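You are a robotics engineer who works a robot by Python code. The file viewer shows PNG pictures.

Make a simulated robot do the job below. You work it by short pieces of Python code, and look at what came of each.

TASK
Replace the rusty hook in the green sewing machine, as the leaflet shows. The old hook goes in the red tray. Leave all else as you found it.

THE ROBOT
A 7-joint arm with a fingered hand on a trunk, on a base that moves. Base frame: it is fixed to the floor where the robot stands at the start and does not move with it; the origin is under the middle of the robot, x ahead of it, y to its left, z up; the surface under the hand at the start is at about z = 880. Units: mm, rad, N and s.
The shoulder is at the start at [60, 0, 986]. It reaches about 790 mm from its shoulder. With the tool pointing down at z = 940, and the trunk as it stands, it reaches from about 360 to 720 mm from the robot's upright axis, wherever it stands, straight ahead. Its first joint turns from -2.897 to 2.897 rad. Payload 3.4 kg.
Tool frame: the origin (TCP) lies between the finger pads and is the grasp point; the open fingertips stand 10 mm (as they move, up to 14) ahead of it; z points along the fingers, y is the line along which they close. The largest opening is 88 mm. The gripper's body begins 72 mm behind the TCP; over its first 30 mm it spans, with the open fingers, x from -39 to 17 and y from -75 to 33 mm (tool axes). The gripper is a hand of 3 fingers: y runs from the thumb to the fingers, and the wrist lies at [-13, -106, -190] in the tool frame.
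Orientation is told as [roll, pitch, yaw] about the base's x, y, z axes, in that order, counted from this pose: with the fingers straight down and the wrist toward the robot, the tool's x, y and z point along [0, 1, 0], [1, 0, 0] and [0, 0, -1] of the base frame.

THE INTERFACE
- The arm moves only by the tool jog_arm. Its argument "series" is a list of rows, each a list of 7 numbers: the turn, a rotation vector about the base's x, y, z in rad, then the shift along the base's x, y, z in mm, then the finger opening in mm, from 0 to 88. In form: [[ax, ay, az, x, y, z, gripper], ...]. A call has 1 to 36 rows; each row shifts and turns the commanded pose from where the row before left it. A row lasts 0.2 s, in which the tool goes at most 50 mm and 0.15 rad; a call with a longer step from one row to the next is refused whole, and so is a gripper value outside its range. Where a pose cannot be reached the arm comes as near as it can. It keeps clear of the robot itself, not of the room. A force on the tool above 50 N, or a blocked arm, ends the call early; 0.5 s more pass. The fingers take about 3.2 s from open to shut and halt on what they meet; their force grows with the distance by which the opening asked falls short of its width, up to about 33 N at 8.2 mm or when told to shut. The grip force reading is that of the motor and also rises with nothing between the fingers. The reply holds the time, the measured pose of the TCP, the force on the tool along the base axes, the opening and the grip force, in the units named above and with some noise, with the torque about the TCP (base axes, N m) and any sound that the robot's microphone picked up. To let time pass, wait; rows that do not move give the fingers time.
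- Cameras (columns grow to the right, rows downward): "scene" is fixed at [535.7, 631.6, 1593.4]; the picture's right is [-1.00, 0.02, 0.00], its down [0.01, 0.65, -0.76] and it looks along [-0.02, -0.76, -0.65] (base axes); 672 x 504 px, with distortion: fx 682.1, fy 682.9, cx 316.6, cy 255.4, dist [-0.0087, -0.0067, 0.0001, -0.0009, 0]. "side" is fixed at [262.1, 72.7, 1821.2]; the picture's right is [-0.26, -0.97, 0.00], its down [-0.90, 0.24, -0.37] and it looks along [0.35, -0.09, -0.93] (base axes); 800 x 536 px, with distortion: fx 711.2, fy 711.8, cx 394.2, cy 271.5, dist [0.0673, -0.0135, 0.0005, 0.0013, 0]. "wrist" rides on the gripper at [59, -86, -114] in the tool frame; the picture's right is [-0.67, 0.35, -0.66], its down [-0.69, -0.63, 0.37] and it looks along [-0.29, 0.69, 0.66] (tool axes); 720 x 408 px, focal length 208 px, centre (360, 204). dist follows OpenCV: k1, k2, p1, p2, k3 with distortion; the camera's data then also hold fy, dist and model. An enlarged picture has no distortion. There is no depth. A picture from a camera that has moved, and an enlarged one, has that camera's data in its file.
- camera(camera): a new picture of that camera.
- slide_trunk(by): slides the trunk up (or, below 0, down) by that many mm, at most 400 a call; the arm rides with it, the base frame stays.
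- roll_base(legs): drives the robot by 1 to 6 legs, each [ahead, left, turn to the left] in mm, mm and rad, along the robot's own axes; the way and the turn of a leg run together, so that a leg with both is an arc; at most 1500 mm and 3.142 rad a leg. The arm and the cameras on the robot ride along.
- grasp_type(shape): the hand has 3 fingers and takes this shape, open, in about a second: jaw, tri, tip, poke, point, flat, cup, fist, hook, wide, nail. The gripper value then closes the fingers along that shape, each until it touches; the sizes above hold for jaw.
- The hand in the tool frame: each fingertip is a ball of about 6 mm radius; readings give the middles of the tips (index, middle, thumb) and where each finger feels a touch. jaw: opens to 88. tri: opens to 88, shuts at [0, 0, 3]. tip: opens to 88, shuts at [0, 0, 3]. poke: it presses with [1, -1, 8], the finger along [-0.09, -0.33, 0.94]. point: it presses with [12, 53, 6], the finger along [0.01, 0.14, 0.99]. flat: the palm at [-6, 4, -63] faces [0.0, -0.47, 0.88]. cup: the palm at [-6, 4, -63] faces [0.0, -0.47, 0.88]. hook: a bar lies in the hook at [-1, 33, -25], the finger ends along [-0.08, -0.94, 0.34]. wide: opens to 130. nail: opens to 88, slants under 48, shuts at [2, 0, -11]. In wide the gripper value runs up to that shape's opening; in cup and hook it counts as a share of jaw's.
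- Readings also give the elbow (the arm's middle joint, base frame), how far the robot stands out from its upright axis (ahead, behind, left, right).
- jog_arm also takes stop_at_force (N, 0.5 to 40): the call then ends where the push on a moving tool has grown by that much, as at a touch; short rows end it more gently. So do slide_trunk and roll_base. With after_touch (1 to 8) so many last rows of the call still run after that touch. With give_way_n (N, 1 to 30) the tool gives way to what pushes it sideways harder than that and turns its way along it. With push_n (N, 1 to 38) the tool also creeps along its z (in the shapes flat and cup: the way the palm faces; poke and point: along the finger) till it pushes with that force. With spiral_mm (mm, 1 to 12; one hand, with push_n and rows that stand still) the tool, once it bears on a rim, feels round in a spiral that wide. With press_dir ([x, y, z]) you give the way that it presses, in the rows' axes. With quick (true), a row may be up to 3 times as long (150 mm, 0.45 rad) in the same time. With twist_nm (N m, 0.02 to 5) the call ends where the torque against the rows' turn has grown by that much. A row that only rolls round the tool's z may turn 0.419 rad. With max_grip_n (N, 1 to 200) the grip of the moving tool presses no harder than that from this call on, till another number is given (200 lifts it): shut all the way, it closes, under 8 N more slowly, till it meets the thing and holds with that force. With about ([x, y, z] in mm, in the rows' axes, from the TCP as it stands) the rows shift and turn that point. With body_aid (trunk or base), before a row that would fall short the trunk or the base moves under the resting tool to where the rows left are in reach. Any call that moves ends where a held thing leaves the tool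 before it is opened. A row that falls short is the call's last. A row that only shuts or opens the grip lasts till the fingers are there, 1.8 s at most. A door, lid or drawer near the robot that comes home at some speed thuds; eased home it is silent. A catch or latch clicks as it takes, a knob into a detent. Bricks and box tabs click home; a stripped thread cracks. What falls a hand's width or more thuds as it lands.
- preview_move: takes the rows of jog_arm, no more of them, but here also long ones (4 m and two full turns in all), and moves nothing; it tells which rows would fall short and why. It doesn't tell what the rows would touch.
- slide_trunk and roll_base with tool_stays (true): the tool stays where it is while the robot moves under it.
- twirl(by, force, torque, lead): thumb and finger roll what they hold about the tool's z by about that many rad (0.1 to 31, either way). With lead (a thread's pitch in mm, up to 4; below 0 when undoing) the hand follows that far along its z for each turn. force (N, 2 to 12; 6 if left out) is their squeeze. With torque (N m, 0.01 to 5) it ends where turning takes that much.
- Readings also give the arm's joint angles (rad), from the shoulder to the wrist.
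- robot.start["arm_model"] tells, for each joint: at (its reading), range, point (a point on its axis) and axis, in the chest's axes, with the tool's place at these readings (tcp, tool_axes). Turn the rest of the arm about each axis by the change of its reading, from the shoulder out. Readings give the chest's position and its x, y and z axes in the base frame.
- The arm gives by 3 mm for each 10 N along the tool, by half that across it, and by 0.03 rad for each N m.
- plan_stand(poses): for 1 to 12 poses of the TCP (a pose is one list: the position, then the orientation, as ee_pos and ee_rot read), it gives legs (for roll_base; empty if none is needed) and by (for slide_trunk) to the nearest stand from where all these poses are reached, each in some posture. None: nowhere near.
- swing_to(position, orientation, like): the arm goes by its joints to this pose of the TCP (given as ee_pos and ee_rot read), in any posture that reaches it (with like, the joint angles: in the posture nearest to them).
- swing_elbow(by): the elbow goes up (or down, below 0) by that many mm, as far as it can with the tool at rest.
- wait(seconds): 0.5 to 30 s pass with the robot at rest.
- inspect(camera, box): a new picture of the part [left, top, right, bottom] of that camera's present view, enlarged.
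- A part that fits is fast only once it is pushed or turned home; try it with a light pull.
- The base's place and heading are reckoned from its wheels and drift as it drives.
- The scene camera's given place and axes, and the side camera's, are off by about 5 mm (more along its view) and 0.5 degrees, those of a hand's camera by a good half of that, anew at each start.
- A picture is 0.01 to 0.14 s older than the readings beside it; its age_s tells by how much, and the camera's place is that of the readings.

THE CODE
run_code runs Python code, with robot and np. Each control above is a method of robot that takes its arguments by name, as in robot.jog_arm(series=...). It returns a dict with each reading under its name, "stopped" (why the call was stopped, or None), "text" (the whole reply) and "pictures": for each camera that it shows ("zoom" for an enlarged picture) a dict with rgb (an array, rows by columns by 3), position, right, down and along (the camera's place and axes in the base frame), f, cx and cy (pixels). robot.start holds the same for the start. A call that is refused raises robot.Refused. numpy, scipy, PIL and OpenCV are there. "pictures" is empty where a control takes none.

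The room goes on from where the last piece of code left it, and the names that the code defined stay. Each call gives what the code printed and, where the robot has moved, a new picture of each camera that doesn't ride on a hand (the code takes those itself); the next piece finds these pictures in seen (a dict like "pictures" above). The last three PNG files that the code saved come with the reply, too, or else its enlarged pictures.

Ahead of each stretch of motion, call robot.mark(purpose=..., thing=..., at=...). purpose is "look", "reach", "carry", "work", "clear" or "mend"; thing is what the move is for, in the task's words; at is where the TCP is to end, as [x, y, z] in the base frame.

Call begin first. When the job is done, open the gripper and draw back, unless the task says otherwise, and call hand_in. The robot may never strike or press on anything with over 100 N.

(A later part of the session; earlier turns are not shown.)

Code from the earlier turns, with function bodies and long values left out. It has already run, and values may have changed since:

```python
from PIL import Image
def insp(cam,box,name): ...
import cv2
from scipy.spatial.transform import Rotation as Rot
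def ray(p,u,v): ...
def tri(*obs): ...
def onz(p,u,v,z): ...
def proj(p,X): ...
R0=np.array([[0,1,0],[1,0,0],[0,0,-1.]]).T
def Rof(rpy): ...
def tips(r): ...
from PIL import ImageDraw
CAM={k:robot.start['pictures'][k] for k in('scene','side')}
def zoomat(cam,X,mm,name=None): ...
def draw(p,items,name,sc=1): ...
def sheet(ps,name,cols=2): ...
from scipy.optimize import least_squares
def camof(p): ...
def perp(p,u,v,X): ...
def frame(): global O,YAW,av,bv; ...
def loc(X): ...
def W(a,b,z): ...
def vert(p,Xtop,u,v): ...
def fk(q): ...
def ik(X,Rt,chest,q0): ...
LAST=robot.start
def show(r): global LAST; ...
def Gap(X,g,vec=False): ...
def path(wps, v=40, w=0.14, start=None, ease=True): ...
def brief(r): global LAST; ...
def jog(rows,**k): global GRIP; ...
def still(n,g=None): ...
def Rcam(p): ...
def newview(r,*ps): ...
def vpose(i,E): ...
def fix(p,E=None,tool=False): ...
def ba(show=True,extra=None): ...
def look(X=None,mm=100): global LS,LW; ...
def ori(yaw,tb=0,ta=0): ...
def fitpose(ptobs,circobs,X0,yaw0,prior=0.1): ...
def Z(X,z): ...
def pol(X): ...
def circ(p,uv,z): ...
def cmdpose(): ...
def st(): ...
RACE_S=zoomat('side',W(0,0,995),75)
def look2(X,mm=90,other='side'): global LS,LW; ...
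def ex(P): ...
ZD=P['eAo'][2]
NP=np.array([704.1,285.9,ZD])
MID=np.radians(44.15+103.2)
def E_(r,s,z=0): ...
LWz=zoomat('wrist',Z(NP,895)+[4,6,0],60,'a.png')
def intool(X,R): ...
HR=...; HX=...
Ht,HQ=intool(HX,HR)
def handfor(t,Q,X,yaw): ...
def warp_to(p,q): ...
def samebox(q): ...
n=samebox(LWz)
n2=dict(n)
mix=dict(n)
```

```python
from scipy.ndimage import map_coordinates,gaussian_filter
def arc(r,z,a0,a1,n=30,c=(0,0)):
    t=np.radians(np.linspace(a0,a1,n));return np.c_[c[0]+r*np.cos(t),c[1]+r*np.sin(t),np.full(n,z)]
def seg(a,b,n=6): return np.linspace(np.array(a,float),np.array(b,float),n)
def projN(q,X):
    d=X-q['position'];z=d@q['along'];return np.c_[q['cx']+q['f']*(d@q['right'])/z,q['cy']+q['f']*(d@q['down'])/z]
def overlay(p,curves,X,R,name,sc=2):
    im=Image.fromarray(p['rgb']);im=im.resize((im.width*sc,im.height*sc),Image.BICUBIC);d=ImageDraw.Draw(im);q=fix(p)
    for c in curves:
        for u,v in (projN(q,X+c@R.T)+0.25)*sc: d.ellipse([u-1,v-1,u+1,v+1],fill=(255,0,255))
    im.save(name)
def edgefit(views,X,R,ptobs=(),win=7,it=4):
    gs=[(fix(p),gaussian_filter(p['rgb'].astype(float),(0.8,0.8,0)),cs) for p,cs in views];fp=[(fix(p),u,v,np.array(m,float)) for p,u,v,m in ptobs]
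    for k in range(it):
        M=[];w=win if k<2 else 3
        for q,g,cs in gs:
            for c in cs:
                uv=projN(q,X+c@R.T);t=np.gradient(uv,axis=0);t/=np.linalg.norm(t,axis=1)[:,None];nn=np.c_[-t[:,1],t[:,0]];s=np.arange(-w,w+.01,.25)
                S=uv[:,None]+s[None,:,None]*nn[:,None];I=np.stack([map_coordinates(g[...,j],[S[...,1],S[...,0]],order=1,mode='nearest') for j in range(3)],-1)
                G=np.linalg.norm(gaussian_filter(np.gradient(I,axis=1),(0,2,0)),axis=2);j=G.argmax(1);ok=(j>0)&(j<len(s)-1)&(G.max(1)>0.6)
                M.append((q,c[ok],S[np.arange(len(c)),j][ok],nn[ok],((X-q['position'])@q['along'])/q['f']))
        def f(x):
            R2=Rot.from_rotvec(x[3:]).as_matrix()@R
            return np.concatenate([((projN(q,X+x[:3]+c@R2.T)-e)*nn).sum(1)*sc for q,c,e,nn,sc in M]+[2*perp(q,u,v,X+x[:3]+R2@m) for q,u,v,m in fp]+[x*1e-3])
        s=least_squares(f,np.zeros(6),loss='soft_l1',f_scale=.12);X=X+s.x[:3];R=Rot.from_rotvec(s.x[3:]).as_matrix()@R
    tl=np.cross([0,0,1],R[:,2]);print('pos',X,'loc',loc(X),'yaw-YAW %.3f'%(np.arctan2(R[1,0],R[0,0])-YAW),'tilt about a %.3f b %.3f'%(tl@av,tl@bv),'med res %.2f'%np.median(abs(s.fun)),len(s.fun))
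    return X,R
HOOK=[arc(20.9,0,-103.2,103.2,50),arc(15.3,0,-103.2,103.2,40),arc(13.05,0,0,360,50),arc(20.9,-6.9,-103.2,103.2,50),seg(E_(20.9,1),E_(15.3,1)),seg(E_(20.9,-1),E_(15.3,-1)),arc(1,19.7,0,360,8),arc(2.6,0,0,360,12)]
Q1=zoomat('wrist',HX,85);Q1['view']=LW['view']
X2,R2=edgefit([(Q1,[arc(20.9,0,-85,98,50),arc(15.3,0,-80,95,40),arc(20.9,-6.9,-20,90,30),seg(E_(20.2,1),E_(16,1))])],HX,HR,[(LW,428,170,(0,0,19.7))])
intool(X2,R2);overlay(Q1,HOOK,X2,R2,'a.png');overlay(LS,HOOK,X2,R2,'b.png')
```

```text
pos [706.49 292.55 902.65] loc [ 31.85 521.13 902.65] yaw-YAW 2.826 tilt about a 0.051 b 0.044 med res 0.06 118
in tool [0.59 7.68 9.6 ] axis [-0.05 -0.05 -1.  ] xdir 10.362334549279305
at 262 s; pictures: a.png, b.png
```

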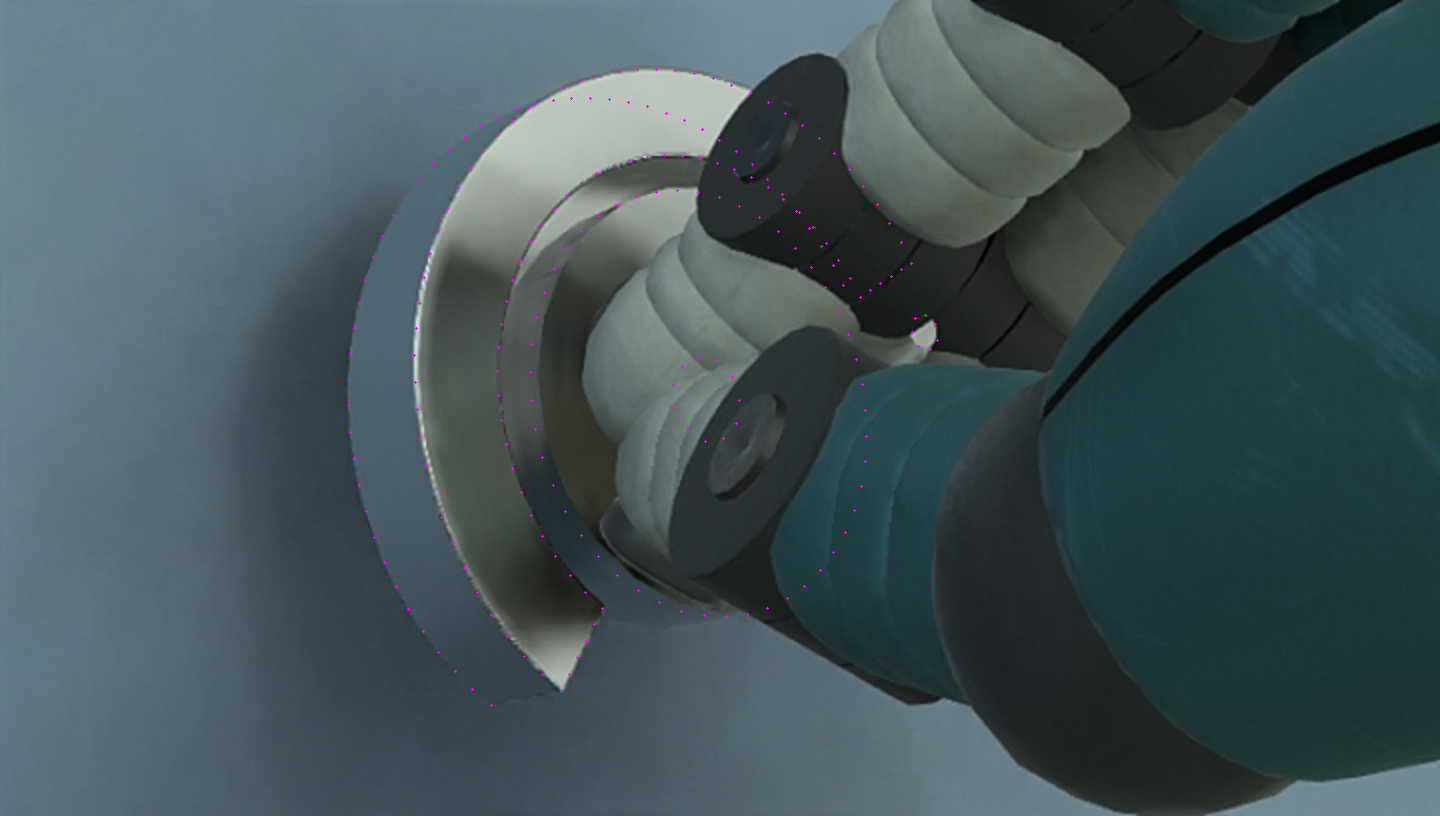

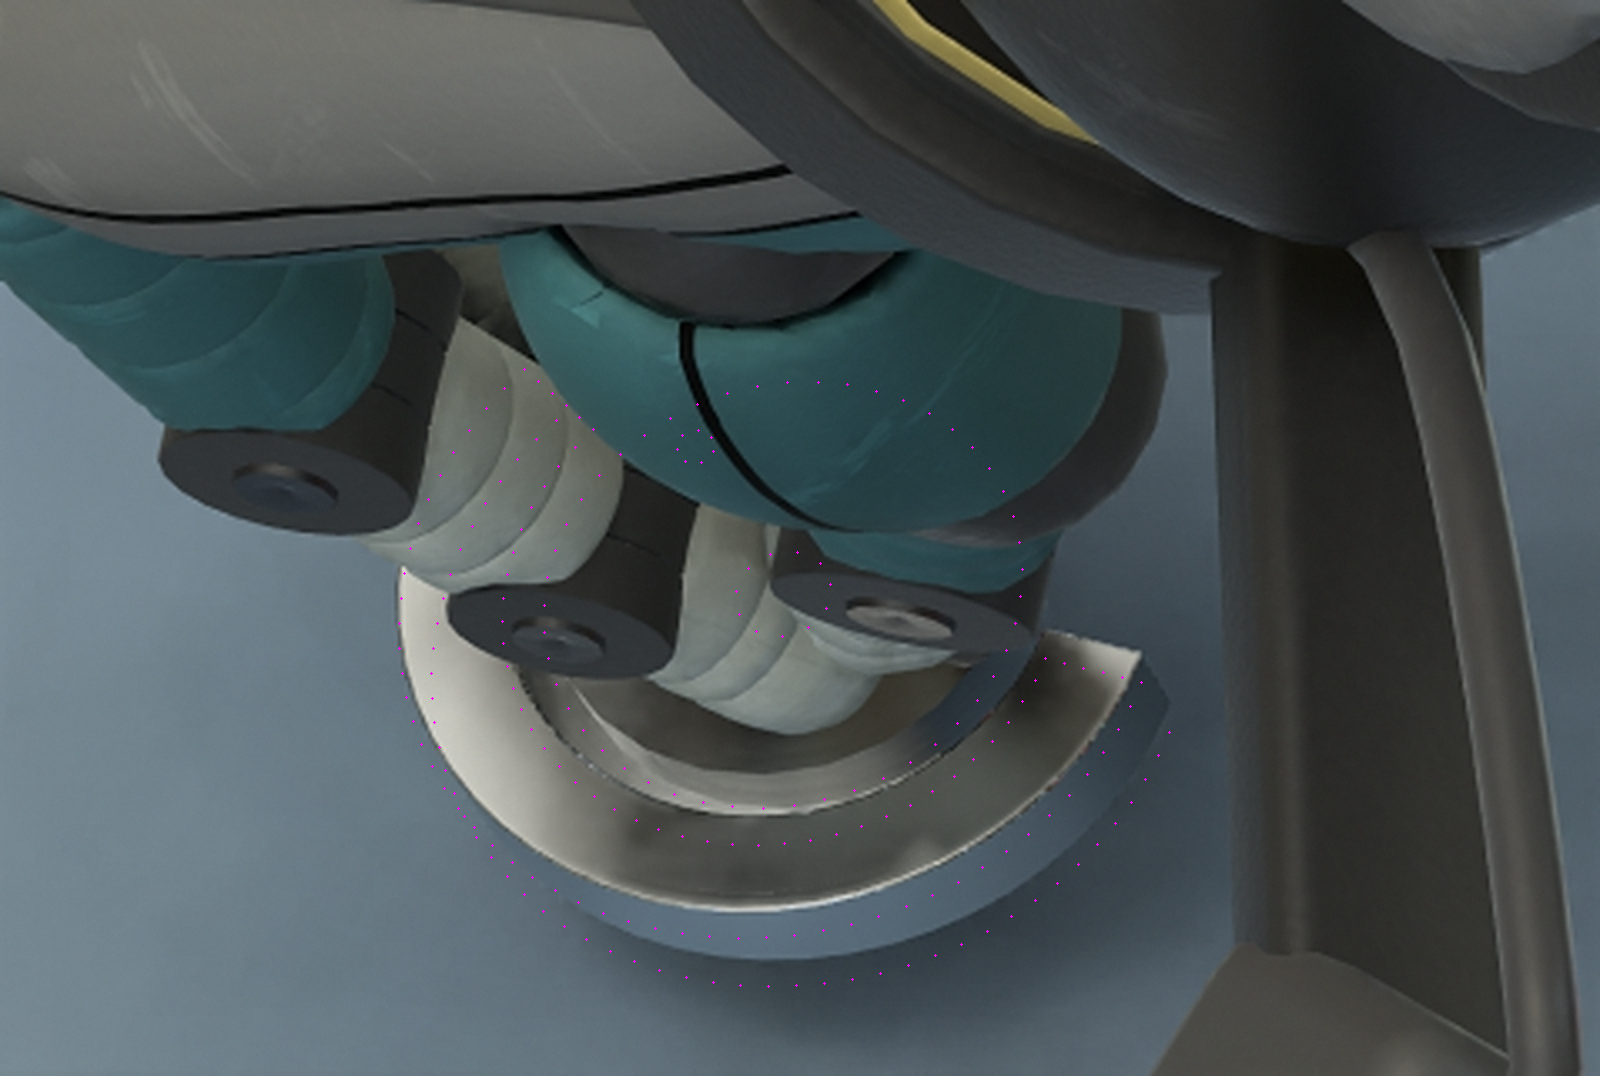

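```python
Ht,HQ=intool(X2,R2)
hp,ho=handfor(Ht,HQ,W(-0.5,0,1008),YAW);print(hp,ho)
rows=path([(W(15,440,985),0.45,0),(W(0,230,1035),-0.6,0),(W(0,70,1040),-1.45,0),(Z(hp,1036),ho,0),(hp,ho,0)],v=32,w=.13,start=st())
pv=robot.preview_move(series=rows)['text'];print(len(rows),pv);assert pv.startswith('every')
r=jog(rows+still(2,0))
look(W(0,0,1000),75)
```

```text
in tool [0.59 7.68 9.6 ] axis [-0.05 -0.05 -1.  ] xdir 10.362334549279305
[ 473.31 -166.85 1018.  ] [-0.05  0.05 -1.79]
24 every row is in reach
fingertips at the last pose, as now bent (base frame): [[479.0, -170.0, 1016.0], [466.0, -167.0, 1016.0], [476.0, -165.0, 1017.0]]
clock: 264.3 | ee_pos: [591.7, 95.0, 1020.1] | ee_rot: [0.005, -0.005, -0.268] | force: [-0.4, -0.4, 0.9] | torque: [0.01, -0.02, 0.01] | finger_gap: 0.0 | gripper_force: 2.9 | fingertips: [[7.3, 3.2, 3.9], [-7.7, 0.2, 2.0], [-0.1, 0.4, 0.7]] | joint angles: [0.644, -0.127, 0.618, 1.911, -0.122, 0.707, 0.333] | joints allow a turn about the tool's z of: [1.745, -2.443] | stopped in row 11: the held thing left the tool; the commanded pose is now the measured one
at 265 s; pictures: scene, side, a.png, b.png
```

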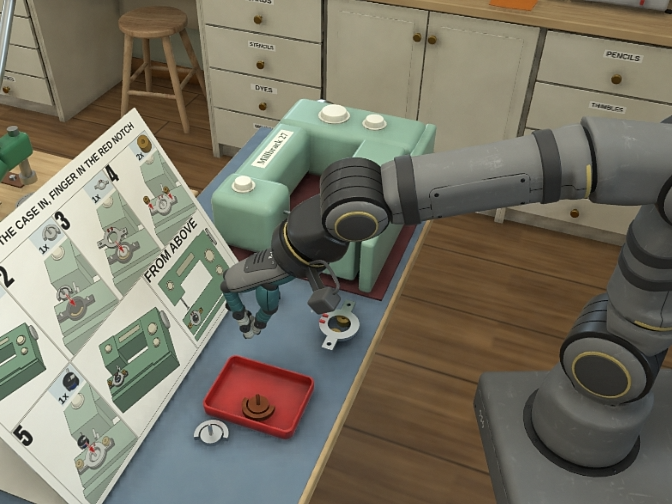

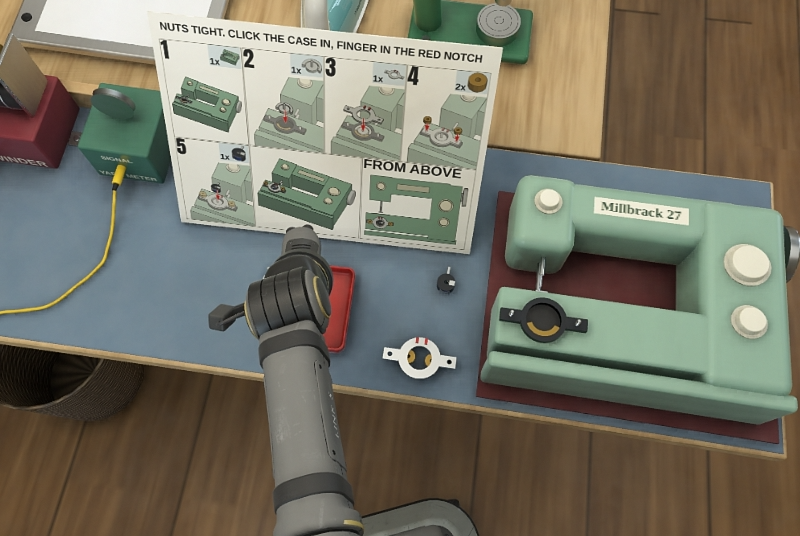

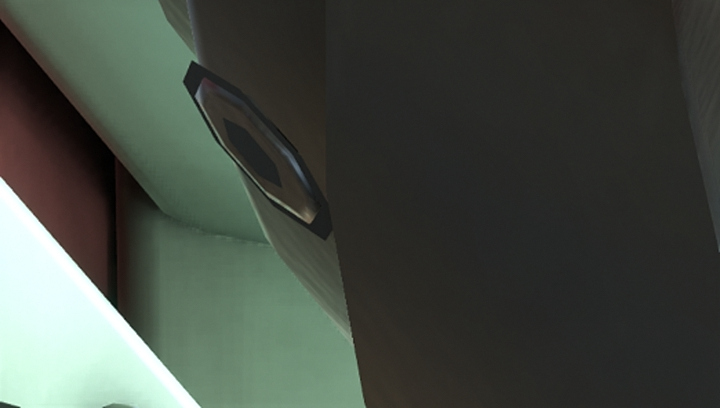

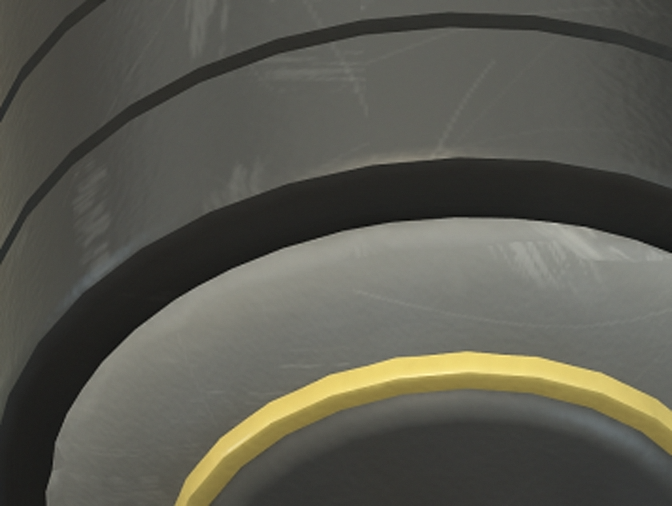

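```python
sc=fix(CAM['scene']);g=onz(sc,211,433,887);print(g)
look(g+[0,0,4],90)
```

```text
[649.44 144.43 887.  ]
at 265 s; pictures: a.png, b.png
```

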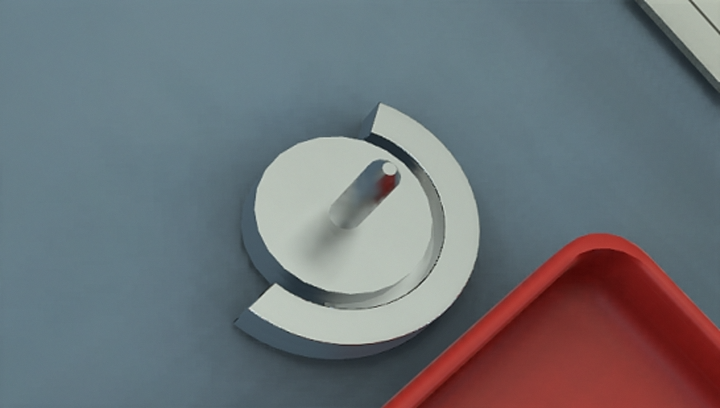

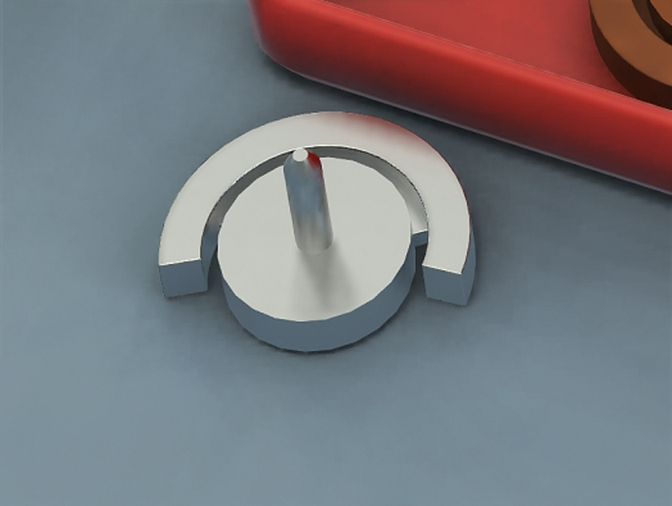

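```python
HX,HR=fitpose([(LW,381,103,E_(20.9,1)),(LW,371,131,E_(15.3,1)),(LW,249,307,E_(20.9,-1)),(LW,275,284,E_(15.3,-1)),(LW,390,168,(0,0,19.7)),
 (LS,160,264,E_(20.9,1)),(LS,201,259,E_(15.3,1)),(LS,462,274,E_(20.9,-1)),(LS,423,264,E_(15.3,-1)),(LS,300.5,155,(0,0,19.7))],[(LS,315,111,20.9,0),(LW,480,230,20.9,0),(LW,350,345,20.9,0)],g,-1.6)
MID2=np.arctan2(HR[1,0],HR[0,0]);print(MID2)
for y in(MID2,-1.35):
    rows=path([(Z(HX,960),y+.25,30),(Z(HX,922),y,16),(Z(HX,898),y,16)],start=st())
    print(robot.preview_move(series=rows)['text'],ik(Z(HX,898),Rof([0,0,y]),np.array([108,103,986.]),np.array(LAST['joint angles'])))
```

```text
pos [649.56 145.37 886.8 ] loc [ 37.37 363.42 886.8 ] yaw-YAW -1.218 tilt about a -0.007, b -0.010 res [-0.69  0.27 -0.46  0.5  -0.43  0.37 -0.25 -0.01 -0.48  0.49 -0.44 -0.24
 -0.34 -0.49 -0.67 -0.32 -0.67 -0.24 -0.34 -0.47 -0.4   0.22 -0.13]
-1.6221132172272397
every row is in reach
fingertips at the last pose, as now bent (base frame): [[657.0, 142.0, 894.0], [642.0, 146.0, 896.0], [650.0, 147.0, 897.0]] (array([ 2.15, -1.21,  1.69,  1.23,  0.56,  1.47,  1.43]), np.float64(0.0059284715854525235))
every row is in reach
fingertips at the last pose, as now bent (base frame): [[658.0, 144.0, 894.0], [643.0, 143.0, 896.0], [650.0, 147.0, 897.0]] (array([ 2.04, -1.13,  1.72,  1.42,  0.51,  1.23,  1.21]), np.float64(0.004479141920225744))
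at 265 s; pictures: scene, side
```

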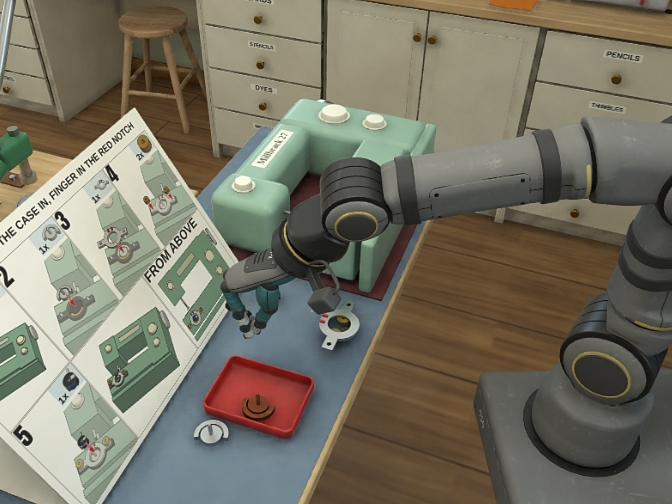

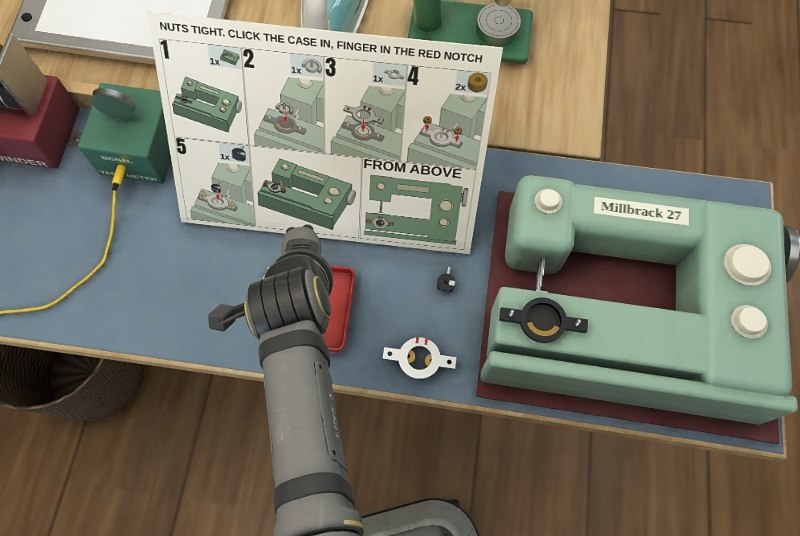

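```python
robot.mark(purpose='mend',thing='new hook',at=list(Z(HX,898)))
r=brief(robot.grasp_type(shape='tip'));GRIP=88
YP=-1.56
rows=path([(Z(HX,962),YP+.15,24),(Z(HX,935),YP,16),(Z(HX,921),YP,16)],start=st())
r=jog(rows)
r=jog(path([(Z(HX,903),YP,15)],v=9,start=st())+still(2,15),stop_at_force=3)
look2(Z(HX,893),75,'side');LC=zoomat('scene',Z(HX,893),75,'c.png');print(cmdpose())
```

```text
clock: 265.4 | ee_pos: [591.8, 95.1, 1020.2] | ee_rot: [0.005, -0.005, -0.267] | force: [0.0, -0.1, -0.2] | torque: [-0.01, 0.0, 0.03] | finger_gap: 77.7 | gripper_force: 0.0 | fingertips: [[2.0, 48.3, 1.9], [-9.5, -3.0, -37.9], [-1.0, -48.3, 2.6]] | joint angles: [0.646, -0.127, 0.62, 1.909, -0.124, 0.707, 0.333]

clock: 268.5 | ee_pos: [649.7, 146.1, 922.1] | ee_rot: [0.0, 0.002, -1.56] | force: [0.3, 0.0, 0.1] | torque: [-0.01, 0.02, 0.04] | finger_gap: 17.7 | gripper_force: 0.1 | fingertips: [[-0.5, 12.7, 3.3], [-8.0, -3.4, -39.8], [0.7, -14.1, 2.0]] | joint angles: [0.096, 0.728, 0.648, 1.241, -0.977, 1.655, 2.152] | joints allow a turn about the tool's z of: [0.524, -3.665]

clock: 269.9 | ee_pos: [648.7, 145.7, 902.2] | ee_rot: [0.0, 0.002, -1.56] | force: [0.4, -0.1, -0.1] | mean force: [-0.3, -0.15, 0.0] | torque: [-0.01, -0.01, -0.01] | finger_gap: 13.1 | gripper_force: 0.0 | fingertips: [[-1.0, 13.7, 3.8], [-7.9, -3.1, -39.1], [-0.1, -15.9, 2.8]] | joint angles: [0.094, 0.749, 0.635, 1.269, -0.981, 1.616, 2.18] | joints allow a turn about the tool's z of: [0.698, -3.84]

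[650.02 145.22 902.63]
at 270 s; pictures: scene, side, a.png, b.png, c.png
```

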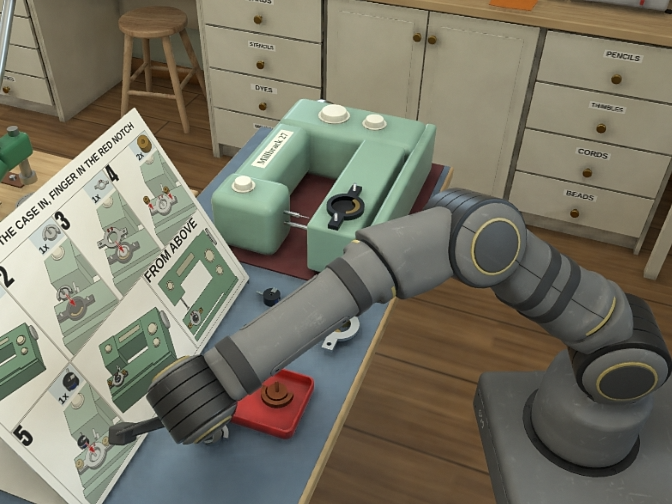

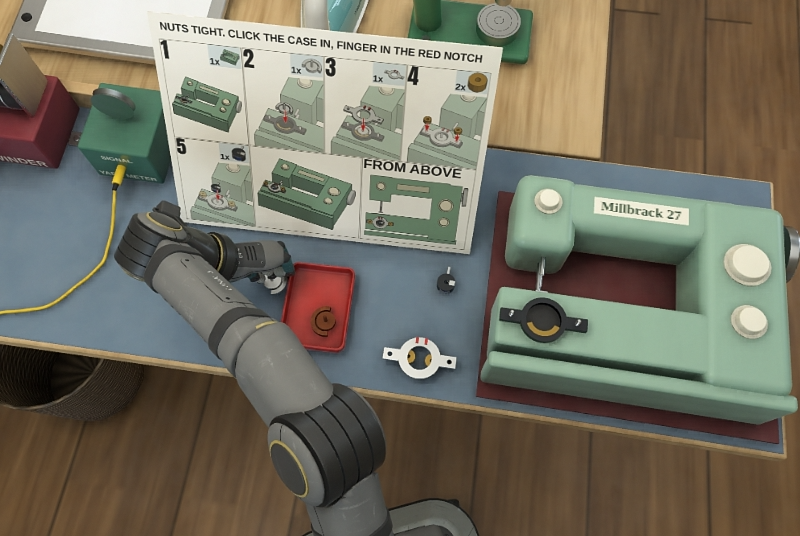

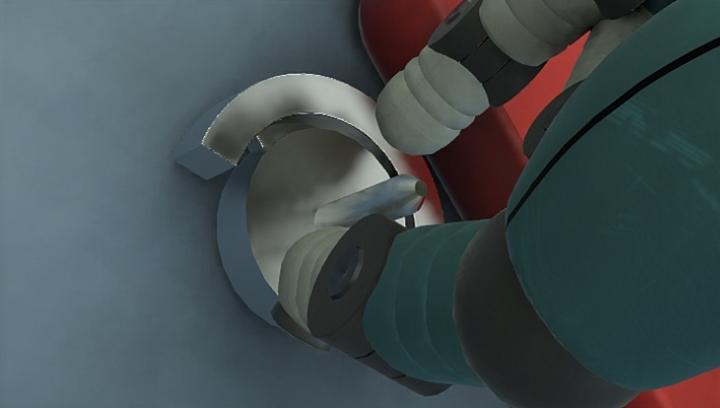

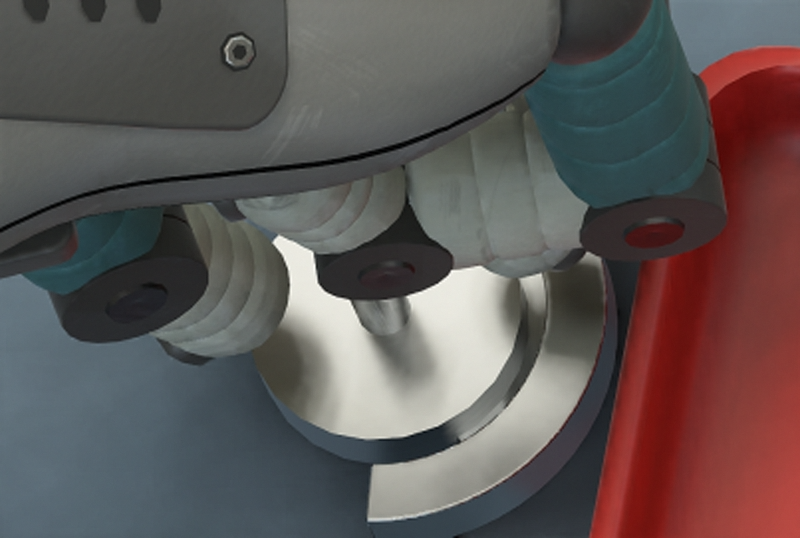

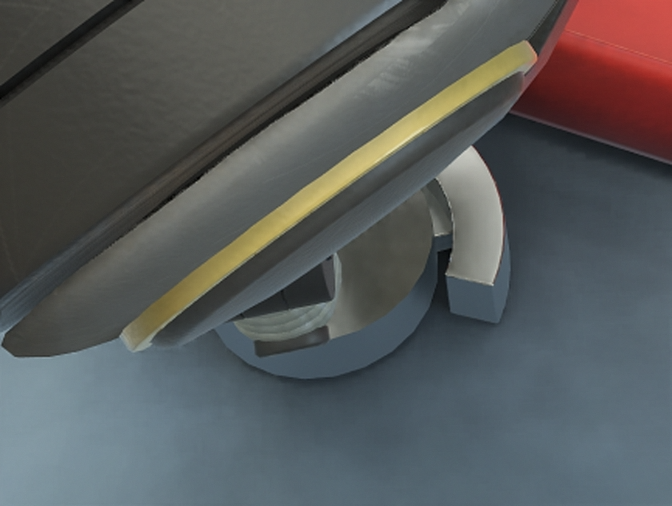

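```python
c1=circ(LW,[(246,205),(310,128),(260,165),(262,273),(365,148)],ZD);c2=circ(LW,[(202,143),(295,73),(245,91),(350,85)],ZD)
Xp=onz(fix(LW),421,189,ZD+19.7);Rt=Rof(LAST['ee_rot']);print(Xp,Rt.T@(Xp-LAST['ee_pos']),Rt.T@(Z(c1,ZD)-LAST['ee_pos']))
c3=circ(LS,[(375,439),(522,305),(470,405),(280,395),(253,350)],ZD);print(Rt.T@(Z(c3,ZD)-LAST['ee_pos']))
T=tips(LAST);draw(fix(LW),[(T[0],5.6),(T[2],6.7)],'a.png',2);draw(fix(LS),[(T[0],5.6),(T[2],6.7)],'b.png',1)
go=onz(sc,277,393,890);O1=zoomat('scene',go,120);O2=zoomat('side',go,140);sheet([O1,O2],'c.png')
```

```text
circle [646.75 145.95  13.1 ] [ 0.15  0.12 -0.21 -0.02 -0.04]
circle [647.05 146.3   21.01] [ 0.02  0.08 -0.07 -0.03]
[647.27 146.49 906.84] [-1.42 -0.82 -4.64] [-1.95 -0.24 15.06]
circle [649.9  146.54  12.9 ] [ 0.1   0.01 -0.05 -0.13  0.07]
[ 1.21 -0.79 15.06]
at 270 s; pictures: a.png, b.png, c.png
```

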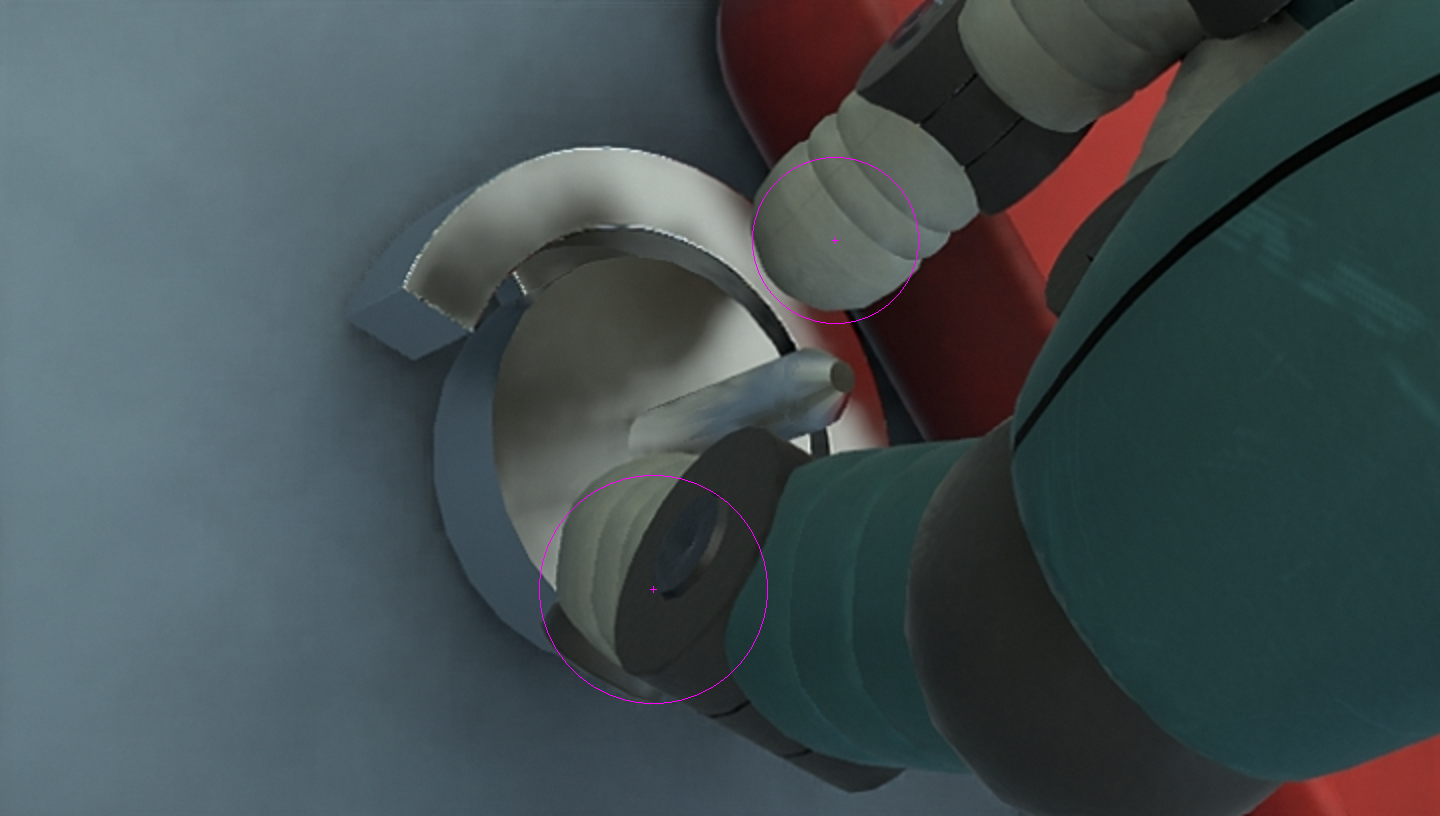

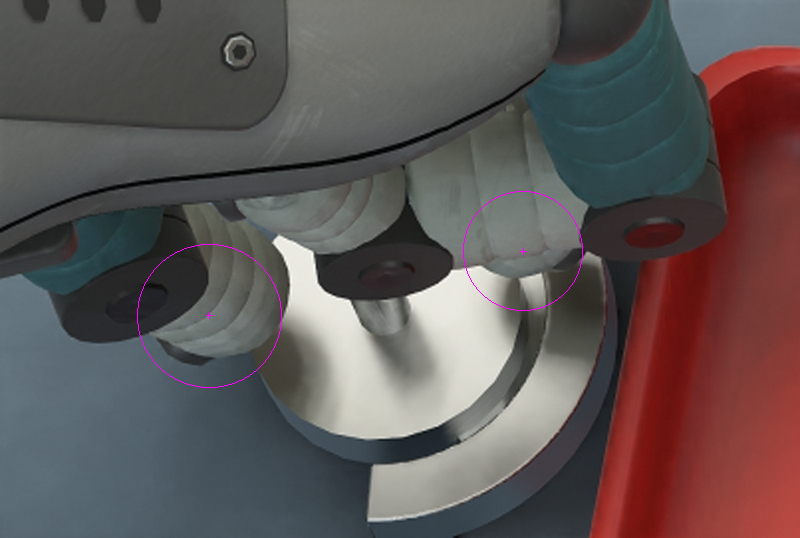

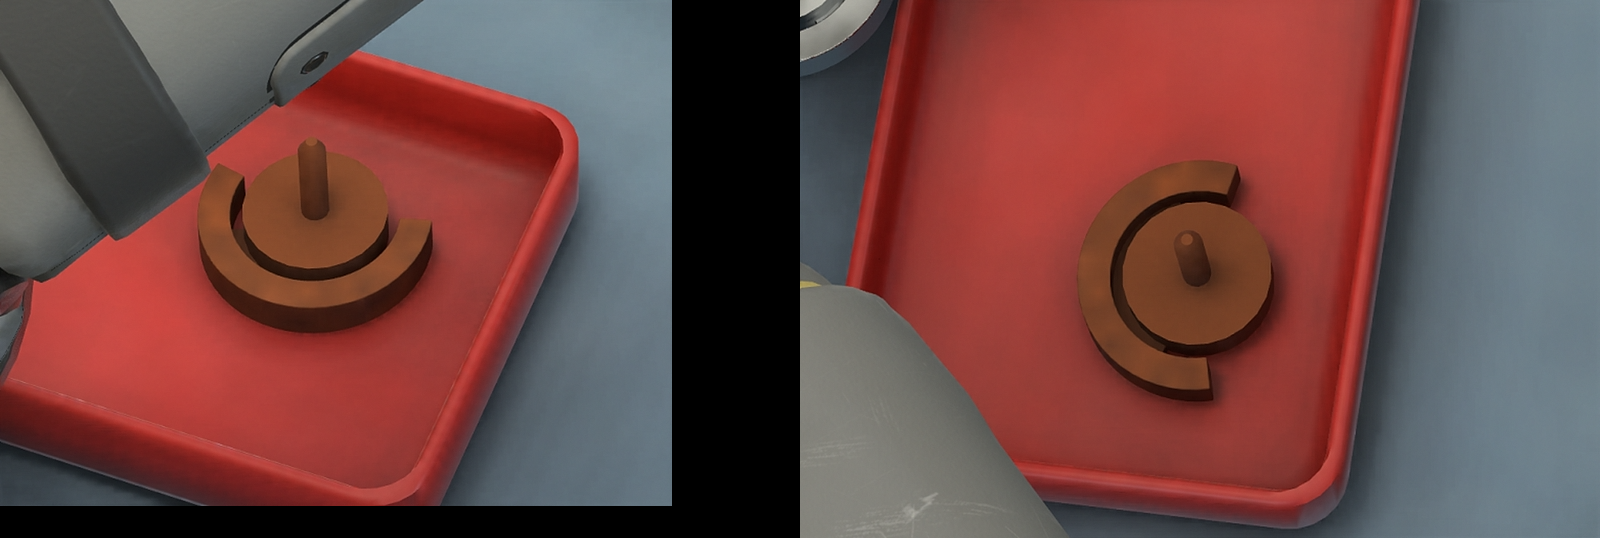

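```python
r=jog([[0,0,0,-1.9,0,-1.6,15],[0,0,0,0,0,-1.7,15]]+still(2,15),stop_at_force=2.5)
look2(Z(HX,893),75,'side')
X2,R2=edgefit([(LW,[arc(20.9,0,25,98,30),arc(13.05,0,20,170,30),arc(13.05,-6.9,120,170,14),seg(E_(20.2,1),E_(16,1))])],np.array([647,146.2,ZD]),Rot.from_euler('z',MID2).as_matrix(),win=12)
intool(X2,R2);overlay(LW,HOOK,X2,R2,'a.png')
```

```text
clock: 270.9 | ee_pos: [648.2, 144.8, 900.7] | ee_rot: [0.002, 0.002, -1.56] | force: [-0.5, 0.0, -0.4] | mean force: [0.28, 0.25, 0.12] | torque: [0.0, 0.0, -0.01] | finger_gap: 13.1 | gripper_force: 0.0 | fingertips: [[-1.0, 13.7, 3.8], [-7.9, -3.1, -39.1], [-0.1, -15.9, 2.8]] | joint angles: [0.099, 0.742, 0.635, 1.288, -0.979, 1.607, 2.189] | joints allow a turn about the tool's z of: [0.698, -3.84]

pos [649.7  147.38 891.22] loc [ 36.71 365.32 891.22] yaw-YAW -1.229 tilt about a 0.013 b 0.048 med res 0.03 86
in tool [ 1.51 -2.54  9.49] axis [ 0.04  0.03 -1.  ] xdir 94.19420127451095
at 271 s; pictures: scene, side, b.png, a.png
```

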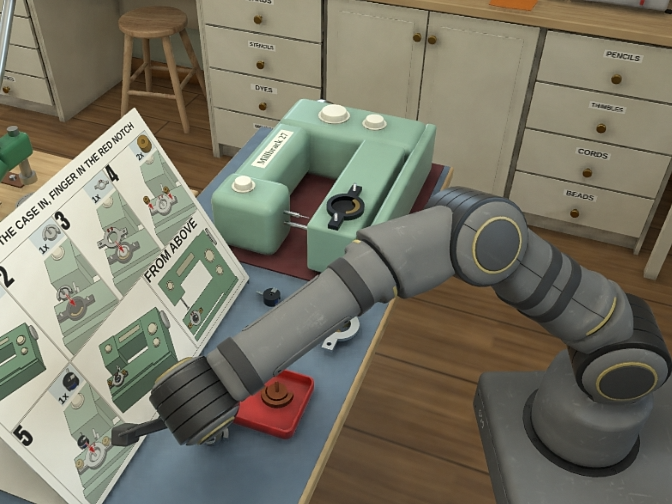

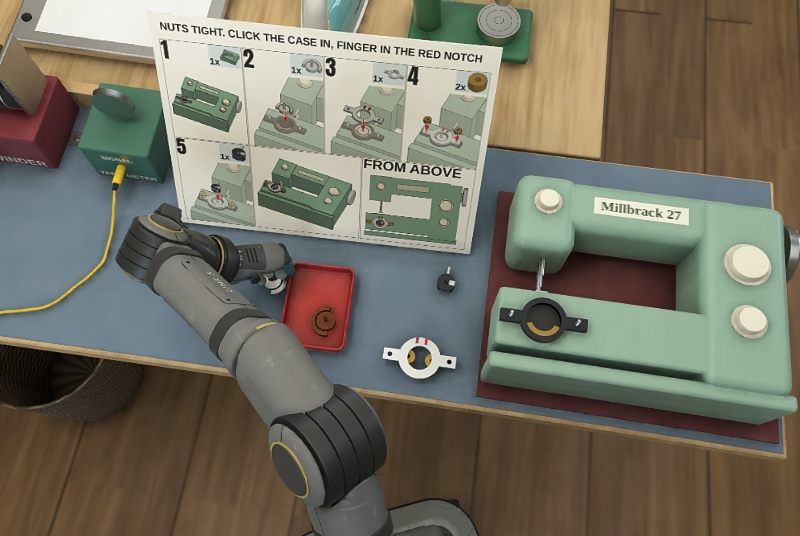

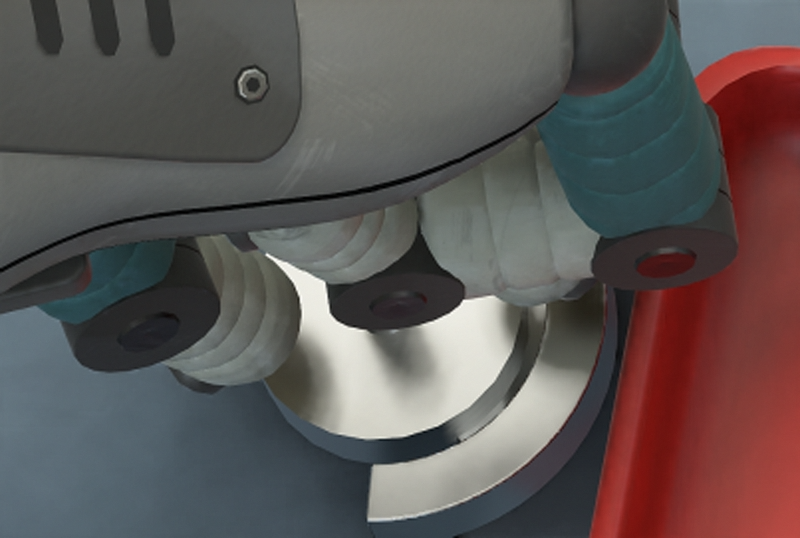

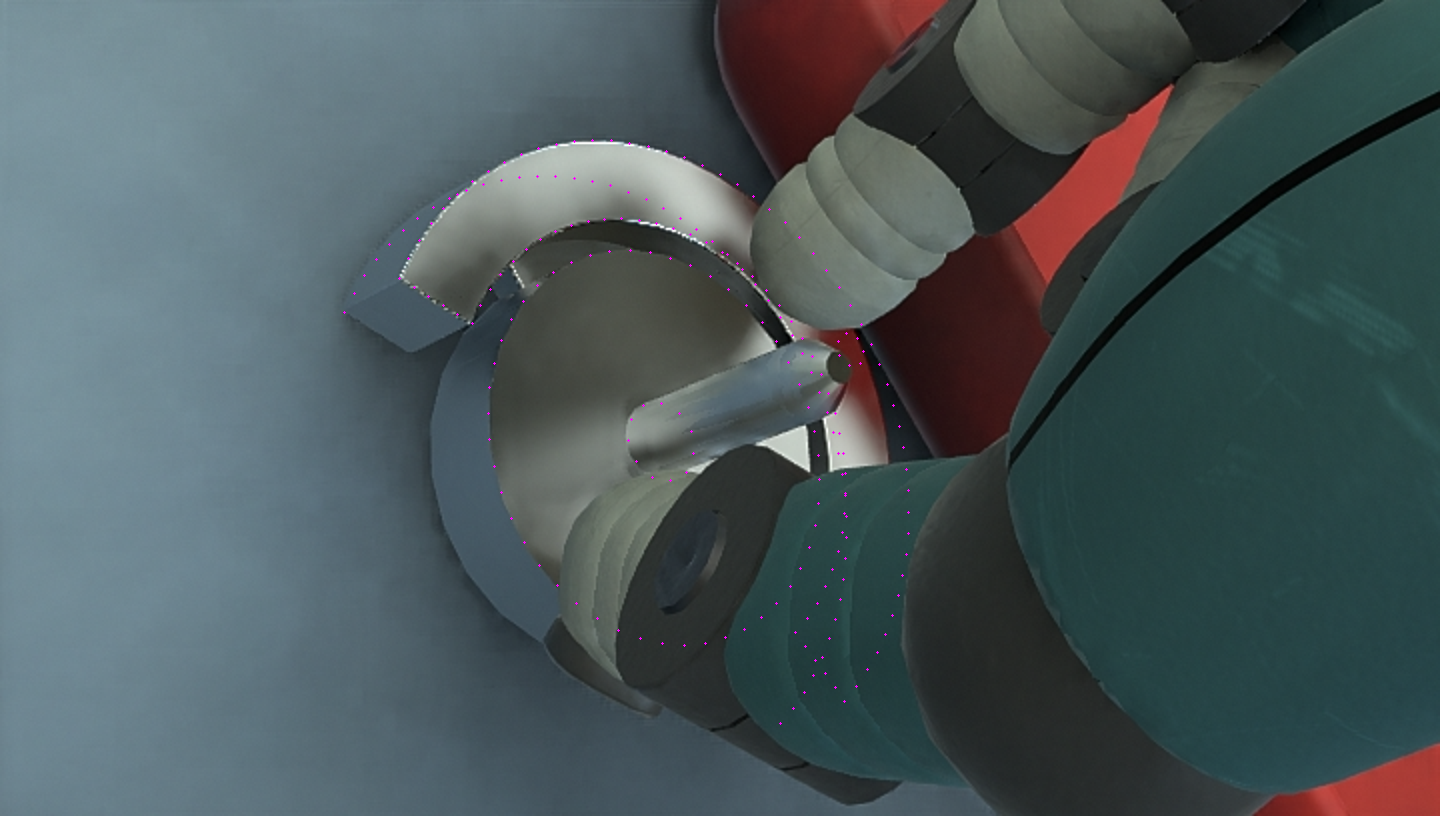

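```python
def anchored(p,obs):
    q=fix(p);ds=[]
    for u,v,X in obs:
        o,d=ray(q,u,v);e=X-o;ds.append(e-d*(e@d))
    q['position']=q['position']+np.mean(ds,0);print('anchor shift',np.array(ds));return q
Hc=Z(c3,ZD);Rz=Rot.from_euler('z',MID2).as_matrix()
qw=anchored(LW,[(419,183,Hc+[0,0,19.7]),(200.5,138,Hc+Rz@E_(20.9,1)),(235,162,Hc+Rz@E_(15.3,1))])
Rt=Rof(LAST['ee_rot'])
for n,a,b in(('index',(417,123.5),(537,247)),('thumb',(336.5,292.5),(230,315))):
    X,e=tri((qw,*a),(fix(LS),*b));print(n,Rt.T@(X-Hc),e)
print(Rt.T@(onz(fix(LW),419,183,ZD+19.7+1)-LAST['ee_pos']))
```

```text
anchor shift [[ 0.81  0.65 -0.92]
 [ 0.91  1.09 -0.95]
 [ 0.99  0.89 -0.89]]
index [-1.23 15.59 -8.83] [0.17, 0.17]
thumb [ -1.04 -13.49 -10.44] [0.11, 0.11]
[ 0.96 -1.15 -7.13]
at 271 s; pictures: none, as the robot has not moved
```

```python
r=jog([[0,0,0,0.35,1.2,-1.2,12]]+still(2,0),max_grip_n=8)
look2(Z(HX,893),75,'side')
```

```text
clock: 272.3 | ee_pos: [648.1, 147.4, 899.5] | ee_rot: [0.0, 0.002, -1.56] | force: [0.1, -0.7, -0.6] | mean force: [-0.08, 0.15, 0.16] | torque: [0.05, -0.01, 0.02] | finger_gap: 0.7 | gripper_force: 4.1 | fingertips: [[0.3, 6.0, 4.1], [-8.6, -3.7, -43.4], [0.0, -6.0, 2.6]] | touch: [[3.0, 2.6, 2.9], -, [1.3, -2.0, 3.1]] | joint angles: [0.094, 0.745, 0.634, 1.286, -0.979, 1.607, 2.192] | joints allow a turn about the tool's z of: [0.698, -3.84]
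at 272 s; pictures: scene, side, a.png, b.png
```

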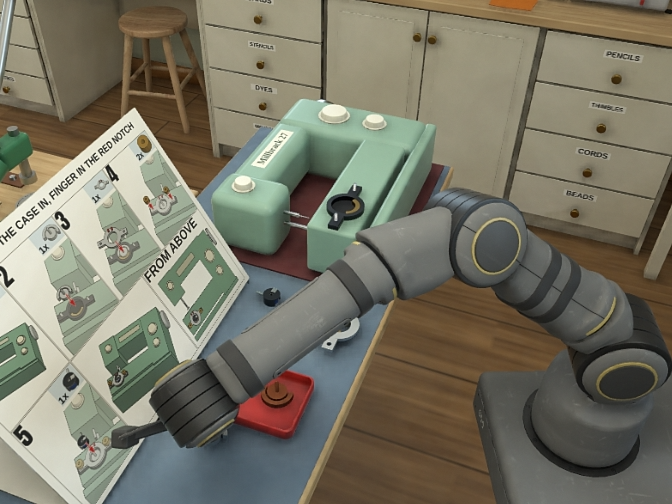

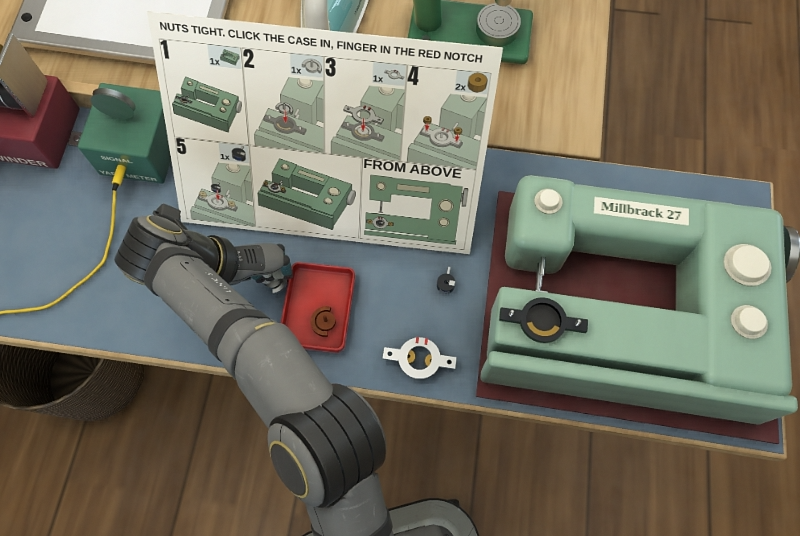

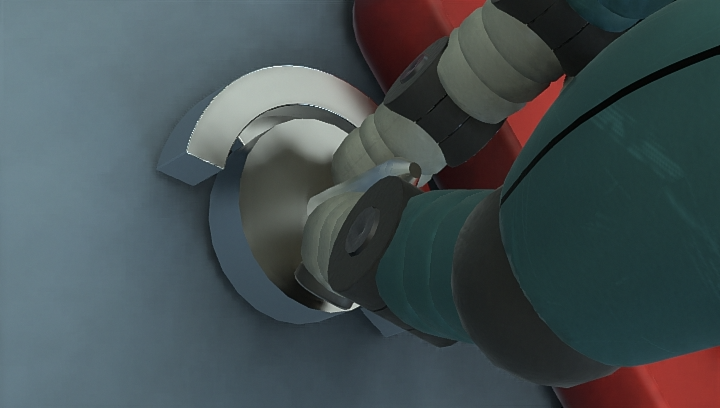

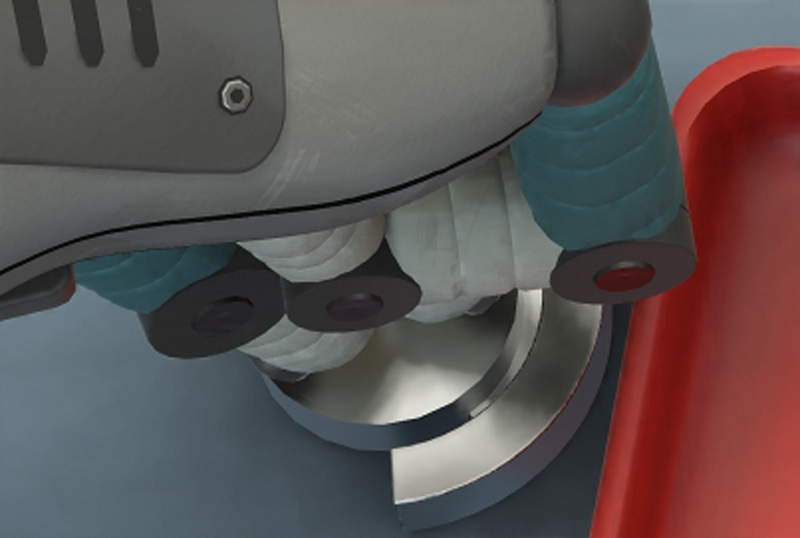

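```python
def relfit(ptobs,circobs,X0,yaw0,free=(),zfix=None):
    # object pose with a free shift of the wrist camera (hand place is unsure by ~1.5 mm)
    base={id(o[0]):fix(o[0]) for o in list(ptobs)+list(circobs)}
    for g_ in free:
        for o in g_[0]: base[id(o[0])]=fix(o[0])
    isw={k:camof(q)=='wrist' if False else np.linalg.norm(q['position']-X0)<400 for k,q in base.items()}
    def cams(x):
        out={}
        for k,q in base.items():
            q=dict(q)
            if isw[k]: q['position']=q['position']+x[6:9]
            out[k]=q
        return out
    def un(x): return x[:3],(Rot.from_rotvec([x[3],x[4],0])*Rot.from_euler('z',x[5])).as_matrix()
    def f(x):
        X,R=un(x);fp=cams(x);r=[x[3]*2,x[4]*2,*(x[6:9]*.2/1.2)]
        if zfix is not None: r.append((X[2]-zfix)*.4)
        for p,u,v,m in ptobs: r+=list(perp(fp[id(p)],u,v,X+R@np.array(m,float)))
        for p,u,v,rad,z in circobs:
            o,d=ray(fp[id(p)],u,v);o=R.T@(o-X);d=R.T@d;q=o+d*(z-o[2])/d[2];r.append((np.hypot(*q[:2])-rad)*.7)
        for obs,Xk,wt in free:
            Xq=tri(*[(fp[id(p)],u,v) for p,u,v in obs])[0] if Xk is None else Xk
            for p,u,v in obs: r+=list(wt*perp(fp[id(p)],u,v,Xq))
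        return np.array(r)
    s=least_squares(f,[*X0,0,0,yaw0,0,0,0]);X,R=un(s.x)
    print('pos',X,'loc',loc(X),'yaw-YAW %.3f'%(s.x[5]-YAW),'tilt about a %.3f, b %.3f'%(np.array([*s.x[3:5],0])@av,np.array([*s.x[3:5],0])@bv),'hand shift',s.x[6:9],'\nres',s.fun[5:])
    return X,R,cams(s.x),s.x[6:9]
ti=[(LW,373,166),(LS,440,265)];tt=[(LW,357,248),(LS,306,303)]
X2,R2,fp,dh=relfit([(LW,415,171,(0,0,19.7)),(LW,187,153,E_(20.9,1)),(LW,224,169,E_(15.3,1)),(LS,394,504,E_(20.9,-1)),(LS,391,449,E_(15.3,-1))],
 [(LW,288,65,20.9,0),(LW,239,195,13.05,0),(LW,300,119,13.05,0),(LW,335,312,13.05,0),(LS,372,424,13.05,0),(LS,515,300,13.05,0),(LS,600,325,20.9,0)],Hc,MID2,[(ti,None,.4),(tt,None,.4)],zfix=ZD+.3)
Rt=Rof(LAST['ee_rot'])
for n,ob in(('index',ti),('thumb',tt)):
    X,e=tri(*[(fp[id(p)],u,v) for p,u,v in ob]);d=X-X2;d2=d-R2[:,2]*(d@R2[:,2]);print(n,Rt.T@d2,d@R2[:,2],e,'tool',Rt.T@(X-dh-LAST['ee_pos']))
Ht,HQ=intool(X2-dh,R2)
```

```text
pos [651.01 146.72 887.64] loc [ 38.18 365.23 887.64] yaw-YAW -1.067 tilt about a 0.018, b 0.013 hand shift [ 1.35  0.66 -0.59] 
res [ 0.08  0.07 -0.01  0.03 -0.01  0.05  0.09 -0.01 -0.05 -0.06 -0.08 -0.05
 -0.24 -0.01  0.03 -0.2  -0.25  0.1   0.    0.04  0.02 -0.03 -0.   -0.08
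 -0.05  0.06]
index [-0.83  6.49  0.13] 6.649807655565712 [0.1, 0.1] tool [0.76 8.01 4.74]
thumb [-2.64 -6.51 -0.14] 9.043241285174506 [0.19, 0.19] tool [-1.05 -4.94  2.08]
in tool [ 1.55  1.38 11.26] axis [ 0.    0.02 -1.  ] xdir 84.89805399559219
at 272 s; pictures: none, as the robot has not moved
```

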